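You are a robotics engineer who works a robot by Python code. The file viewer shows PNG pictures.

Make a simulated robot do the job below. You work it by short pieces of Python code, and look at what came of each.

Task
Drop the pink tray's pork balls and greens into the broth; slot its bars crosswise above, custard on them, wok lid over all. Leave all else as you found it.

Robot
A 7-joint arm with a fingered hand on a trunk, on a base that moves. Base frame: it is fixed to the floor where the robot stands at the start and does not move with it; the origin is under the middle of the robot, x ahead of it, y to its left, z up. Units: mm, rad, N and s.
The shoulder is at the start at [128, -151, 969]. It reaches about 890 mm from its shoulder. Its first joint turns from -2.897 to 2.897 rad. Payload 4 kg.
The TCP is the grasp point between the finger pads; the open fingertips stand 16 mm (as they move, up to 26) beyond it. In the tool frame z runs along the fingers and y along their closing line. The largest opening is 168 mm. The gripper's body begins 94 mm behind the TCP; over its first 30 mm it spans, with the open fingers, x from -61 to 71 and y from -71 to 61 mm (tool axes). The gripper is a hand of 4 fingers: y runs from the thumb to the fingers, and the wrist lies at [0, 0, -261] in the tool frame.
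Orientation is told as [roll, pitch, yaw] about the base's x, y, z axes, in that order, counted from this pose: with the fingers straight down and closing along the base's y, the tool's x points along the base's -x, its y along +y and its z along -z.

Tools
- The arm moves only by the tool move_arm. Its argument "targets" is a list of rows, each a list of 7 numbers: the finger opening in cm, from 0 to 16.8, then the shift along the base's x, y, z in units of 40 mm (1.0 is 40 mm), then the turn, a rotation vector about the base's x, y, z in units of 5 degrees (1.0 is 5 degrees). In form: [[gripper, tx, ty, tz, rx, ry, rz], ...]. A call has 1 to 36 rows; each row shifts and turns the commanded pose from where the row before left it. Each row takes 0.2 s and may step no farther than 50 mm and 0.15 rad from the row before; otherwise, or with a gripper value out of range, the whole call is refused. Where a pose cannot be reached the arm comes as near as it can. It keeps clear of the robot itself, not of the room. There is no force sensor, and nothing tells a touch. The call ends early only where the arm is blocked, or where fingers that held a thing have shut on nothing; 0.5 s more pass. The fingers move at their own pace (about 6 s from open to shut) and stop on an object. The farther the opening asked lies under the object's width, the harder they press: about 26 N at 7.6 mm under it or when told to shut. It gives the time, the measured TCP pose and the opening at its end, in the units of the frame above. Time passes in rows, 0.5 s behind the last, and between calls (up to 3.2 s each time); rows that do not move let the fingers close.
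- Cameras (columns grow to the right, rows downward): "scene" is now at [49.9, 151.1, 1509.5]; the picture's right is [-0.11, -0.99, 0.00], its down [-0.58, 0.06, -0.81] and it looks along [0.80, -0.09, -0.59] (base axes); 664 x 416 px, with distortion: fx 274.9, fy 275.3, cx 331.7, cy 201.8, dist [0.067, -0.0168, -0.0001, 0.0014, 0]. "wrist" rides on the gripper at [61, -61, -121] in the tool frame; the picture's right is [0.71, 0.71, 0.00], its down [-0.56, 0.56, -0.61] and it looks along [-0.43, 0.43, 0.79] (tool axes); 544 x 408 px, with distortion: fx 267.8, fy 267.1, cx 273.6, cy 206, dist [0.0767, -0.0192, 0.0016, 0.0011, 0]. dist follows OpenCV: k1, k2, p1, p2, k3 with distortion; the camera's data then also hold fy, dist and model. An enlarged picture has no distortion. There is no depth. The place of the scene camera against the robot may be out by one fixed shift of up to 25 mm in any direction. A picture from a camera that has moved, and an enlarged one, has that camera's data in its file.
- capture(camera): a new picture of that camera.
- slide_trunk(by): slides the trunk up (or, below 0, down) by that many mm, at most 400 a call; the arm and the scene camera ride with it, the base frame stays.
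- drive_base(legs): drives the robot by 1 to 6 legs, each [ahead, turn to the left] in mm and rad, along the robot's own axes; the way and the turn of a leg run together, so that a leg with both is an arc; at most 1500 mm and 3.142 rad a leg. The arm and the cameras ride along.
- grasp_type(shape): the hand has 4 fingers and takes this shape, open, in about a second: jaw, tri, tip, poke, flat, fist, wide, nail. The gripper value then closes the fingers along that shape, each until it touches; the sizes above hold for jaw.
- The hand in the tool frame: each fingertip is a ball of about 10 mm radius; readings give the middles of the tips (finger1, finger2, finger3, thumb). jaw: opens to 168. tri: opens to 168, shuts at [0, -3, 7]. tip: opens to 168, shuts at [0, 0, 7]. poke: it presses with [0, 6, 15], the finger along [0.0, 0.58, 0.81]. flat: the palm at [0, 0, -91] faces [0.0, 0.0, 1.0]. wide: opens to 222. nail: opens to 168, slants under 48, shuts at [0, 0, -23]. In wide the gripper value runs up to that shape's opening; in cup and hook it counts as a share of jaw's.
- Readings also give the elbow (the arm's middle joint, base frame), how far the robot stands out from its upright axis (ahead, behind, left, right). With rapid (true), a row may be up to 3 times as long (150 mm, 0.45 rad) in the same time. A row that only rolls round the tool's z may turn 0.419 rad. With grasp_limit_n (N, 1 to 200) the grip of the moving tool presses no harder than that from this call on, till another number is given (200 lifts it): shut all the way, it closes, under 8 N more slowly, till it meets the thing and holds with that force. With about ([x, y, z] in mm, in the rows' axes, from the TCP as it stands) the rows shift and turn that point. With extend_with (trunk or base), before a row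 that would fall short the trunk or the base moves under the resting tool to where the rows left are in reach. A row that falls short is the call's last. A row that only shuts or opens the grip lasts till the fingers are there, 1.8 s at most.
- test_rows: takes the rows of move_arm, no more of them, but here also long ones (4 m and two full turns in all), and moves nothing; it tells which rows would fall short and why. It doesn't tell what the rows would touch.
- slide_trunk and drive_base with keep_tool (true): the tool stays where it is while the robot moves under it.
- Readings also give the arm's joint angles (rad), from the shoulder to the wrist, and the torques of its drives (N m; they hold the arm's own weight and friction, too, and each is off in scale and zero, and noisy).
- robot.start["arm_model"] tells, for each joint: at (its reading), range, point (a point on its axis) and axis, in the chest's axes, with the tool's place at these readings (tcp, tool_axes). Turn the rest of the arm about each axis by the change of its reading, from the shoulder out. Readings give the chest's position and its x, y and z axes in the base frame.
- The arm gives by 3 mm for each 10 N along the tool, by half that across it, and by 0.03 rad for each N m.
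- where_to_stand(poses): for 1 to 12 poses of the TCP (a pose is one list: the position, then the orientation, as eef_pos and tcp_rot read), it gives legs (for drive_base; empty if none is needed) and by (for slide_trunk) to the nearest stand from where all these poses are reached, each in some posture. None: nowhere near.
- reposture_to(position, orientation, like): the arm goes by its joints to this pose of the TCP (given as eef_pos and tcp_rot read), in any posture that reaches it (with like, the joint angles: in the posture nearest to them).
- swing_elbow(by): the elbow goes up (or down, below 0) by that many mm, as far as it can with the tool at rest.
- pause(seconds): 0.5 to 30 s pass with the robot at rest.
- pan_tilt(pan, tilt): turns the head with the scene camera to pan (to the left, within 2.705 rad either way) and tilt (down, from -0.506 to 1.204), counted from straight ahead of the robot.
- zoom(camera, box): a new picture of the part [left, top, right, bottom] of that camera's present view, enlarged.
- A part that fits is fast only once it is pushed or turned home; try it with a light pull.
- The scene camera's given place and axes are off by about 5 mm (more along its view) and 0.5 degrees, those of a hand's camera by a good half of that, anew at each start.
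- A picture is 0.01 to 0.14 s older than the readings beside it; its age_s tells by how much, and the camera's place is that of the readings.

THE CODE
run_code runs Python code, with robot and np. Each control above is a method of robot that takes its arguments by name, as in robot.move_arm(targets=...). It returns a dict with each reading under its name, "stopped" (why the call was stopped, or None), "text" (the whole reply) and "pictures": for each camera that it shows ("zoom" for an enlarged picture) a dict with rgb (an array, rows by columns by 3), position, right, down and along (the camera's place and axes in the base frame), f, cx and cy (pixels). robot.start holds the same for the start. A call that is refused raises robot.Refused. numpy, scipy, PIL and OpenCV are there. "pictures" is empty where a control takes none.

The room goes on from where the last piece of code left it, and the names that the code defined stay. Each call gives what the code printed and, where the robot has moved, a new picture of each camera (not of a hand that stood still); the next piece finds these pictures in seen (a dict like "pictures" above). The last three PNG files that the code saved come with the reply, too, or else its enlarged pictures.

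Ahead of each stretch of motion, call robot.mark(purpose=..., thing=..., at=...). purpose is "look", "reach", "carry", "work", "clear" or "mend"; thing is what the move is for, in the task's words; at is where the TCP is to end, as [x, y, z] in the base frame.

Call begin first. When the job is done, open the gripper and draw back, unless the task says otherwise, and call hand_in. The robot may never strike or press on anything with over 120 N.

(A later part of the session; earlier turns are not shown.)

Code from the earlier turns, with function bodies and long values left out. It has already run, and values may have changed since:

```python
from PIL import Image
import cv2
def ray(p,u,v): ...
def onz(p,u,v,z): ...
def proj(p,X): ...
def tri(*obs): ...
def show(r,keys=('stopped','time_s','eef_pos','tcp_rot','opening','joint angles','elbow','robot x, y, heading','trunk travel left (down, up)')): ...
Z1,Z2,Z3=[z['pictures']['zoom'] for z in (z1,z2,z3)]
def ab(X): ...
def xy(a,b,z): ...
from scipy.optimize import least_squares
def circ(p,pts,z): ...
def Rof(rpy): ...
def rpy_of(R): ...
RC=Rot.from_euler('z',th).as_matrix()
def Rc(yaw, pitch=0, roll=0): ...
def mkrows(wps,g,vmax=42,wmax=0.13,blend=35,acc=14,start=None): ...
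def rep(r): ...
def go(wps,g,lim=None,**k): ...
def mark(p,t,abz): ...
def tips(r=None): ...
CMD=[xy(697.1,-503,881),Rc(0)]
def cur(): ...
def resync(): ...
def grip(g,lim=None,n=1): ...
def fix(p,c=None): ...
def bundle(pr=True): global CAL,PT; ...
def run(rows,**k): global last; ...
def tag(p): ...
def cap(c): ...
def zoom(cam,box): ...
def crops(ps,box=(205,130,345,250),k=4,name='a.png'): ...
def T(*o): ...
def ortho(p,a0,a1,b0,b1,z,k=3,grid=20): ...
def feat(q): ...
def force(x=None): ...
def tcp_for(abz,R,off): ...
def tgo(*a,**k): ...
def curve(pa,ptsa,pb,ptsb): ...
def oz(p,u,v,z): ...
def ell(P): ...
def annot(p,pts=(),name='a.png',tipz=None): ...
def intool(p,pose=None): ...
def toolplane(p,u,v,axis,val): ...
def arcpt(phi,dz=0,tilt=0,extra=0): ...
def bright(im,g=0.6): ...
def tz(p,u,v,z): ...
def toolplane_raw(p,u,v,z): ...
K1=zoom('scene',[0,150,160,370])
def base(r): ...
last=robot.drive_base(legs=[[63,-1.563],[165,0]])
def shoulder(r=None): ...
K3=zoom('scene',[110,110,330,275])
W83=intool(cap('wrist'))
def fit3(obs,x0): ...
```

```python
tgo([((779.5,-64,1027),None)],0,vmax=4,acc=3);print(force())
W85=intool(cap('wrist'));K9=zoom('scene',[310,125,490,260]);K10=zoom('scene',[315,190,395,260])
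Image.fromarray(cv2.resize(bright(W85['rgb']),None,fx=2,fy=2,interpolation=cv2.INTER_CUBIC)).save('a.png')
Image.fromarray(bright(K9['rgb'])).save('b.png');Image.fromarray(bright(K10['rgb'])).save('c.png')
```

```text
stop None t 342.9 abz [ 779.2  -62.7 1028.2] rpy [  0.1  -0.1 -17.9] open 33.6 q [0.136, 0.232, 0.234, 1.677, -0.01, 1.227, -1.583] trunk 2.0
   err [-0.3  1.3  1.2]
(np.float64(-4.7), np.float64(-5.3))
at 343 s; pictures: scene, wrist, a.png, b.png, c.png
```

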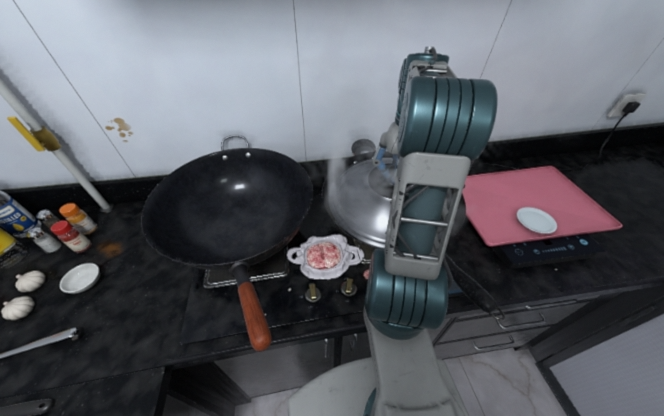

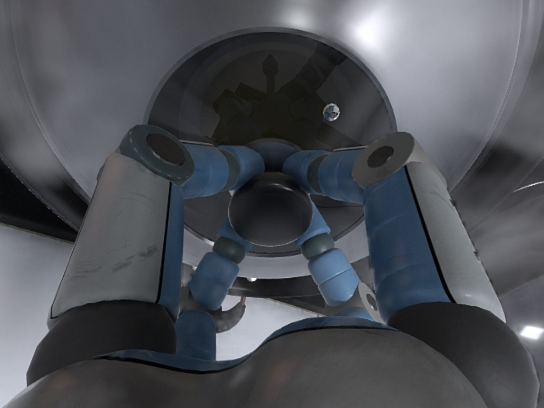

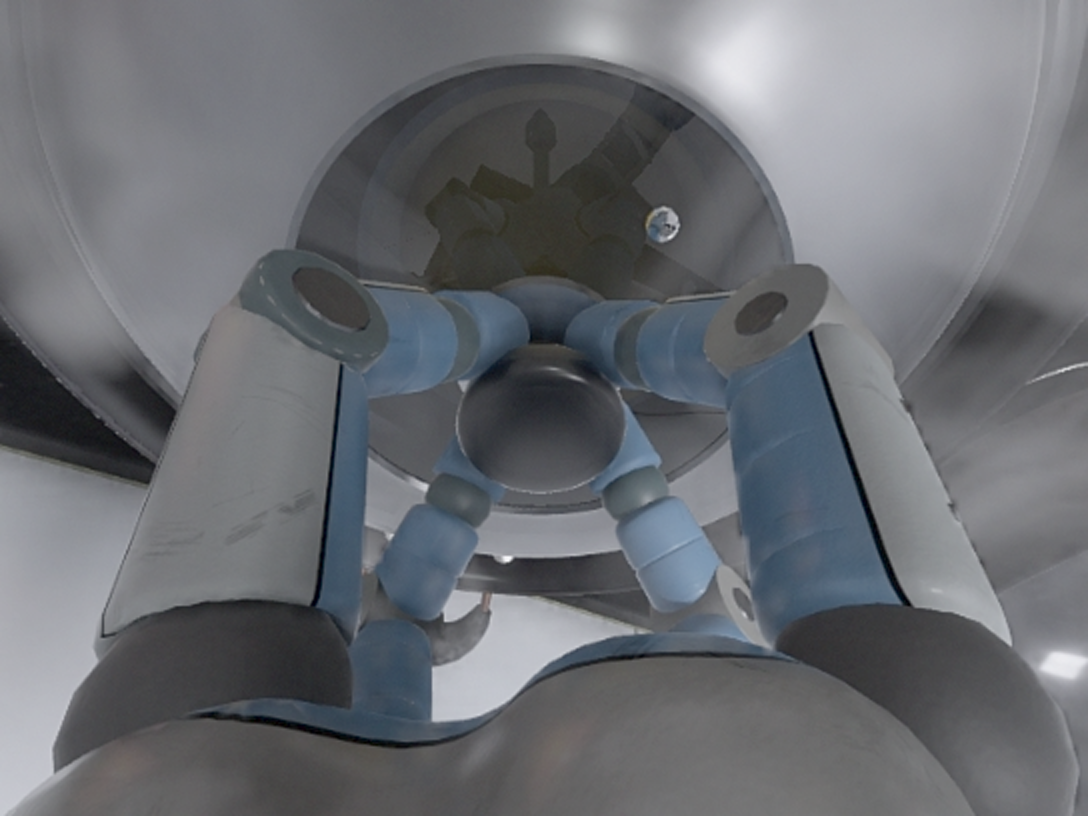

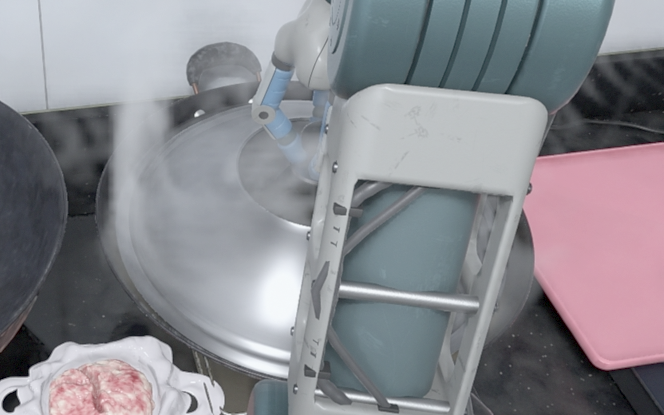

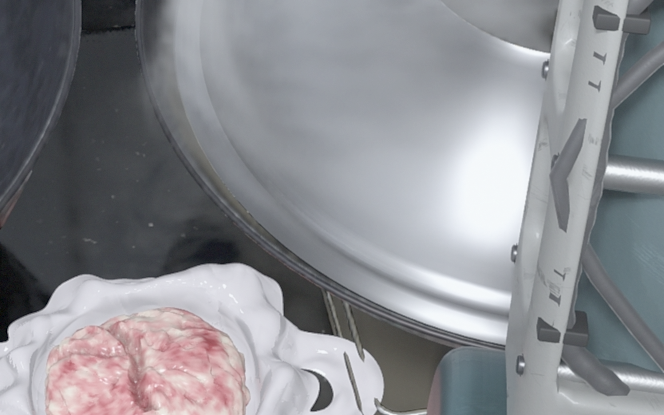

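```python
print(CMD)
print(force())
print({k:last[k] for k in last if k not in ('pictures','text')})
p=zoom('scene',[310,110,510,260])
q=cap('wrist')
```

```text
[array([ 686.78193373, -374.22830666, 1027.        ]), array([[-0.74440082,  0.66773304,  0.        ],
       [ 0.66773304,  0.74440082,  0.        ],
       [ 0.        , -0.        , -1.        ]])]
(np.float64(-4.7), np.float64(-5.3))
{'stopped': None, 'time_s': 342.9, 'eef_pos': [687.0, -372.9, 1028.2], 'tcp_rot': [0.002, -0.001, -0.73], 'opening': 33.6, 'shape': 'jaw', 'fingertips': [[18.7, 0.2, 5.6], [0.0, 18.4, 4.2], [-22.7, 0.2, 4.6], [-0.9, -21.7, 3.9]], 'joint angles': [0.136, 0.232, 0.234, 1.677, -0.01, 1.227, -1.583], 'joint torques': [1.8, 0.76, -13.21, -8.17, 0.24, 0.4, 0.01], 'elbow': [475.3, -180.2, 1349.3], "joints allow a turn about the tool's z of": [4.712, -1.571], 'trunk travel left (down, up)': [-588.0, 2.0], 'robot x, y, heading': [206.8, -10.9, -0.38], 'stands out': [652.0, 255.0, 267.0, 267.0], 'chest position': [207.4, -10.7, 1103.9], 'chest axes': [[0.9271, -0.3747, -0.0005], [0.3747, 0.9271, -0.0001], [0.0005, -0.0001, 1.0]], 'head pan, tilt': [-0.201, 0.801]}
at 343 s; pictures: 532_zoom.png
```

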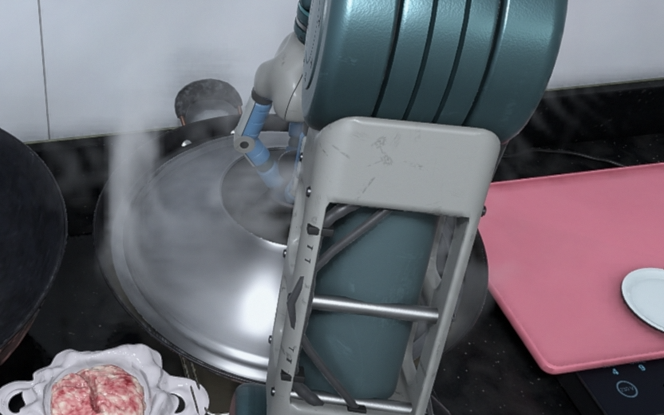

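```python
mark('carry','wok lid',(778.5,-64.5,1025))
tgo([((778.5,-64.5,1025),None)],0,lim=18,vmax=15)
print(force(), ab(np.array(last['eef_pos'])), last['tcp_rot'], last['opening'])
```

```text
stop None t 343.7 abz [ 779.1  -62.7 1028.2] rpy [  0.1  -0.2 -17.9] open 33.6 q [0.136, 0.232, 0.234, 1.679, -0.012, 1.225, -1.583] trunk 2.0
   err [0.6 1.8 3.2]
(np.float64(-1.5), np.float64(-0.1)) [ 779.1  -62.7 1028.2] [0.002, -0.003, -0.73] 33.6
at 344 s; pictures: scene, wrist
```

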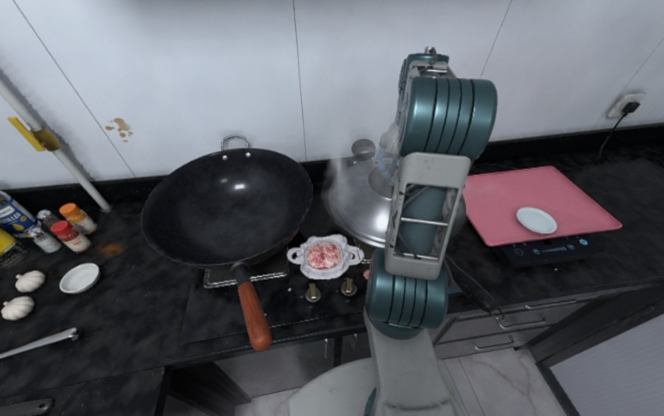

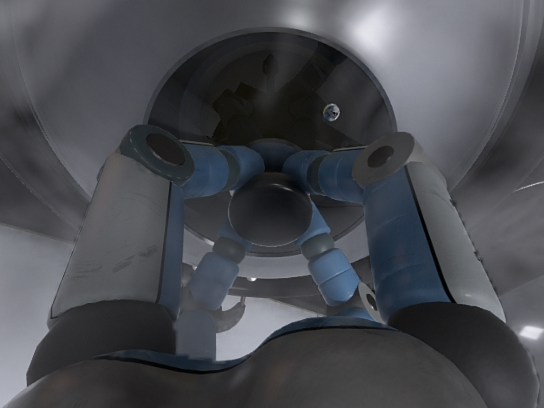

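```python
mark('clear','wok lid',(640,60,1120))
try:
    grip(64,18)
except RuntimeError as e: print(e)
print(last['opening'], last['fingertips'], force())
```

```text
stop None t 345.6 abz [ 778.7  -65.3 1025.5] rpy [  0.2  -0.1 -17.9] open 64.5 q [0.136, 0.232, 0.241, 1.679, -0.009, 1.222, -1.585] trunk 2.0
   err [ 0.2 -0.8  0.5]
   tips [[41.0, -0.3, 5.8], [-0.2, 41.3, 5.9], [-42.2, 0.6, 6.3], [-0.6, -40.5, 5.6]]
64.5 [[41.0, -0.3, 5.8], [-0.2, 41.3, 5.9], [-42.2, 0.6, 6.3], [-0.6, -40.5, 5.6]] (np.float64(0.1), np.float64(-0.8))
at 346 s; pictures: scene, wrist
```

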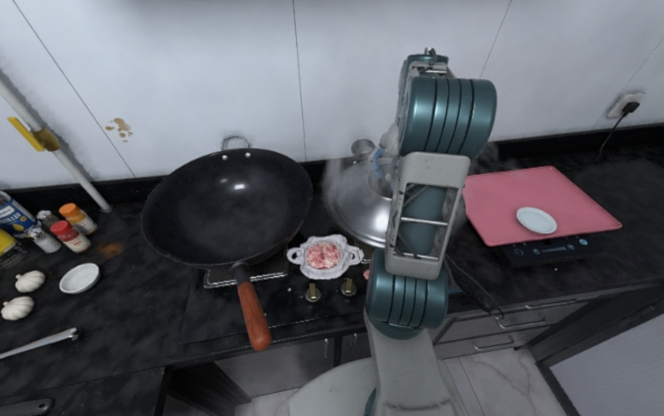

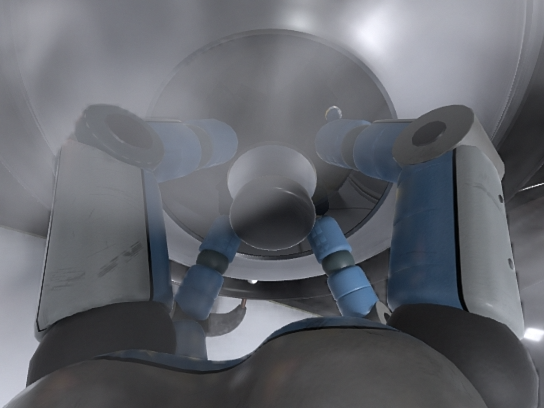

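```python
wps=[((778.5,-64.5,1100),None),((660,-300,1110),Rc(-35))]
rows=mkrows(wps,64)
print(len(rows)); print(robot.test_rows(targets=rows)['text'][:400])
```

```text
11
every row is in reach
fingertips at the last pose, as now bent (base frame): [[460.0, -506.0, 1104.0], [516.0, -520.0, 1104.0], [502.0, -578.0, 1103.0], [446.0, -563.0, 1104.0]]
at 346 s; pictures: scene, wrist
```

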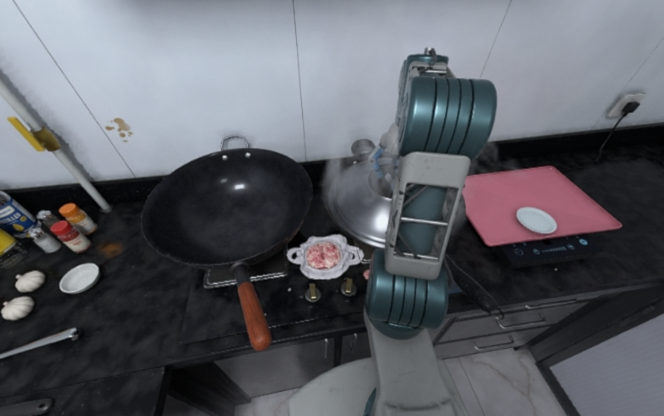

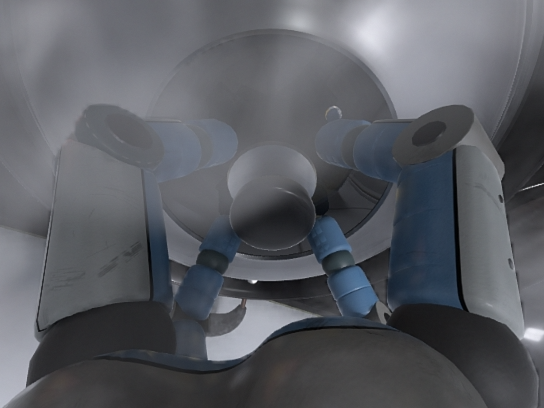

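```python
c=np.cumsum(np.array(rows)[:,1:4]*40,0); print(np.round(c,1))
ok=all(np.hypot(*r[:2])<4 for r in c if r[2]<45)
if ok:
    mark('clear','wok lid',(660,-300,1110))
    tgo(wps,64)
    p=zoom('scene',[305,120,495,260])
```

```text
[[  -0.     0.    12.5]
 [  -0.    -0.    37.6]
 [  -7.2   -5.9   66.3]
 [ -29.3  -24.1   76.4]
 [ -58.4  -47.9   77.9]
 [ -87.4  -71.8   79.3]
 [-116.5  -95.7   80.7]
 [-145.6 -119.6   82.1]
 [-174.7 -143.4   83.6]
 [-194.  -159.4   84.5]
 [-203.7 -167.3   85. ]]
stop None t 348.3 abz [ 656.9 -301.7 1111.2] rpy [  0.2   0.1 -35.1] open 64.6 q [0.522, 0.391, 0.279, 1.33, -0.07, 1.536, -1.768] trunk 2.0
   err [-3.1 -1.7  1.2]
at 348 s; pictures: scene, wrist, 541_zoom.png
```

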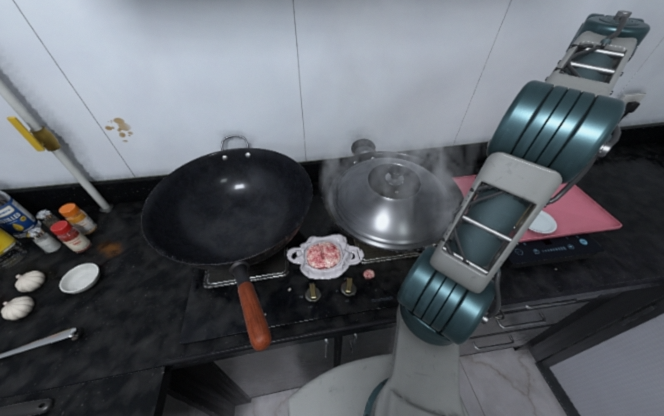

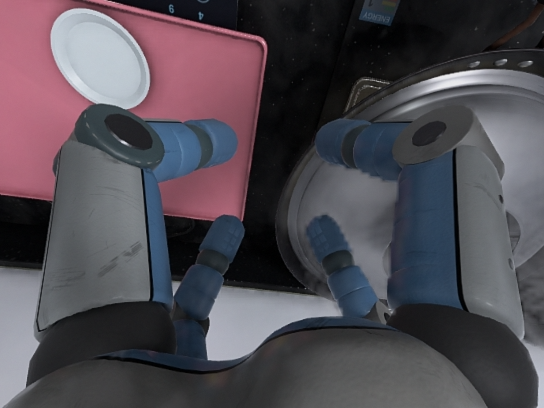

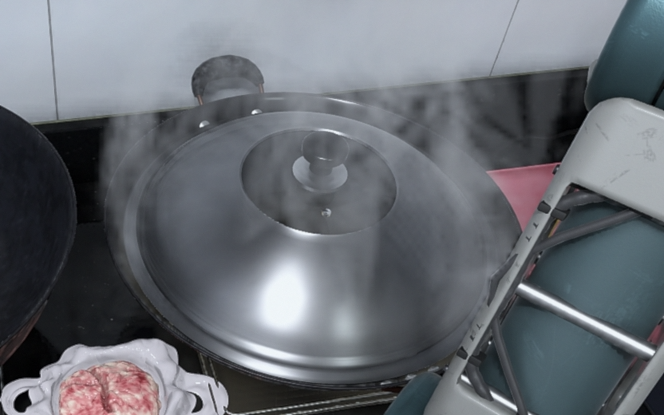

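```python
q=zoom('wrist',[260,20,544,330])
p=zoom('scene',[312,135,472,255])
```

```text
at 348 s; pictures: 543_zoom.png, 544_zoom.png
```

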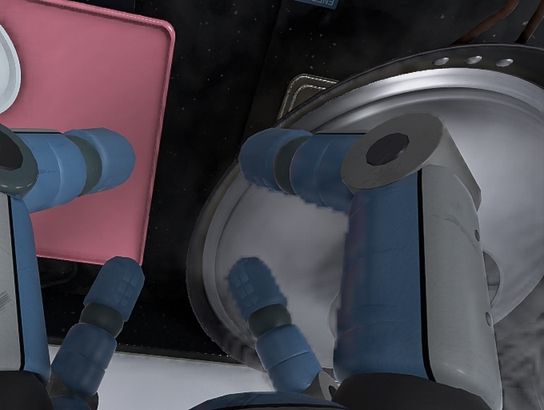

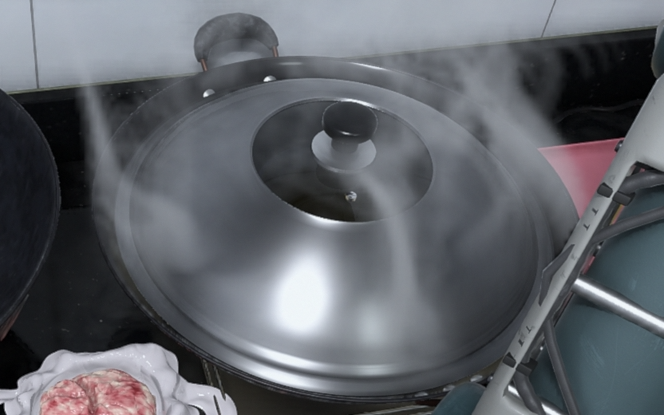

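```python
lid=[(p,[(114,215),(122,175),(150,137),(200,104),(124,260),(160,312),(220,358),(300,386),(380,394),(552,240),(540,198),(500,146)]),
     (q,[(203,270),(212,220),(232,182),(320,104),(380,79),(450,68),(520,77),(212,305),(235,335)])]
wok=[(p,[(92,205),(100,160),(135,110),(200,72),(300,56),(400,72),(500,117),(560,182),(104,255),(140,312),(200,360),(290,394)]),
     (q,[(187,275),(195,225),(220,180),(300,104),(380,64),(470,45),(530,46),(197,320),(225,352)])]
print(fit3(lid,[777,-66,942,188,0,0])); print(fit3(wok,[777,-66,956,207,0,0]))
```

```text
(array([778.7, -67.1, 939.9, 188.5]), array([0.1, 0.4]), np.float64(4.8))
(array([779.5, -65.2, 955.8, 207. ]), array([-0.8, -0.2]), np.float64(2.6))
at 348 s; pictures: none, as the robot has not moved
```

Request:
hand_in()

```text
Handed in.
```

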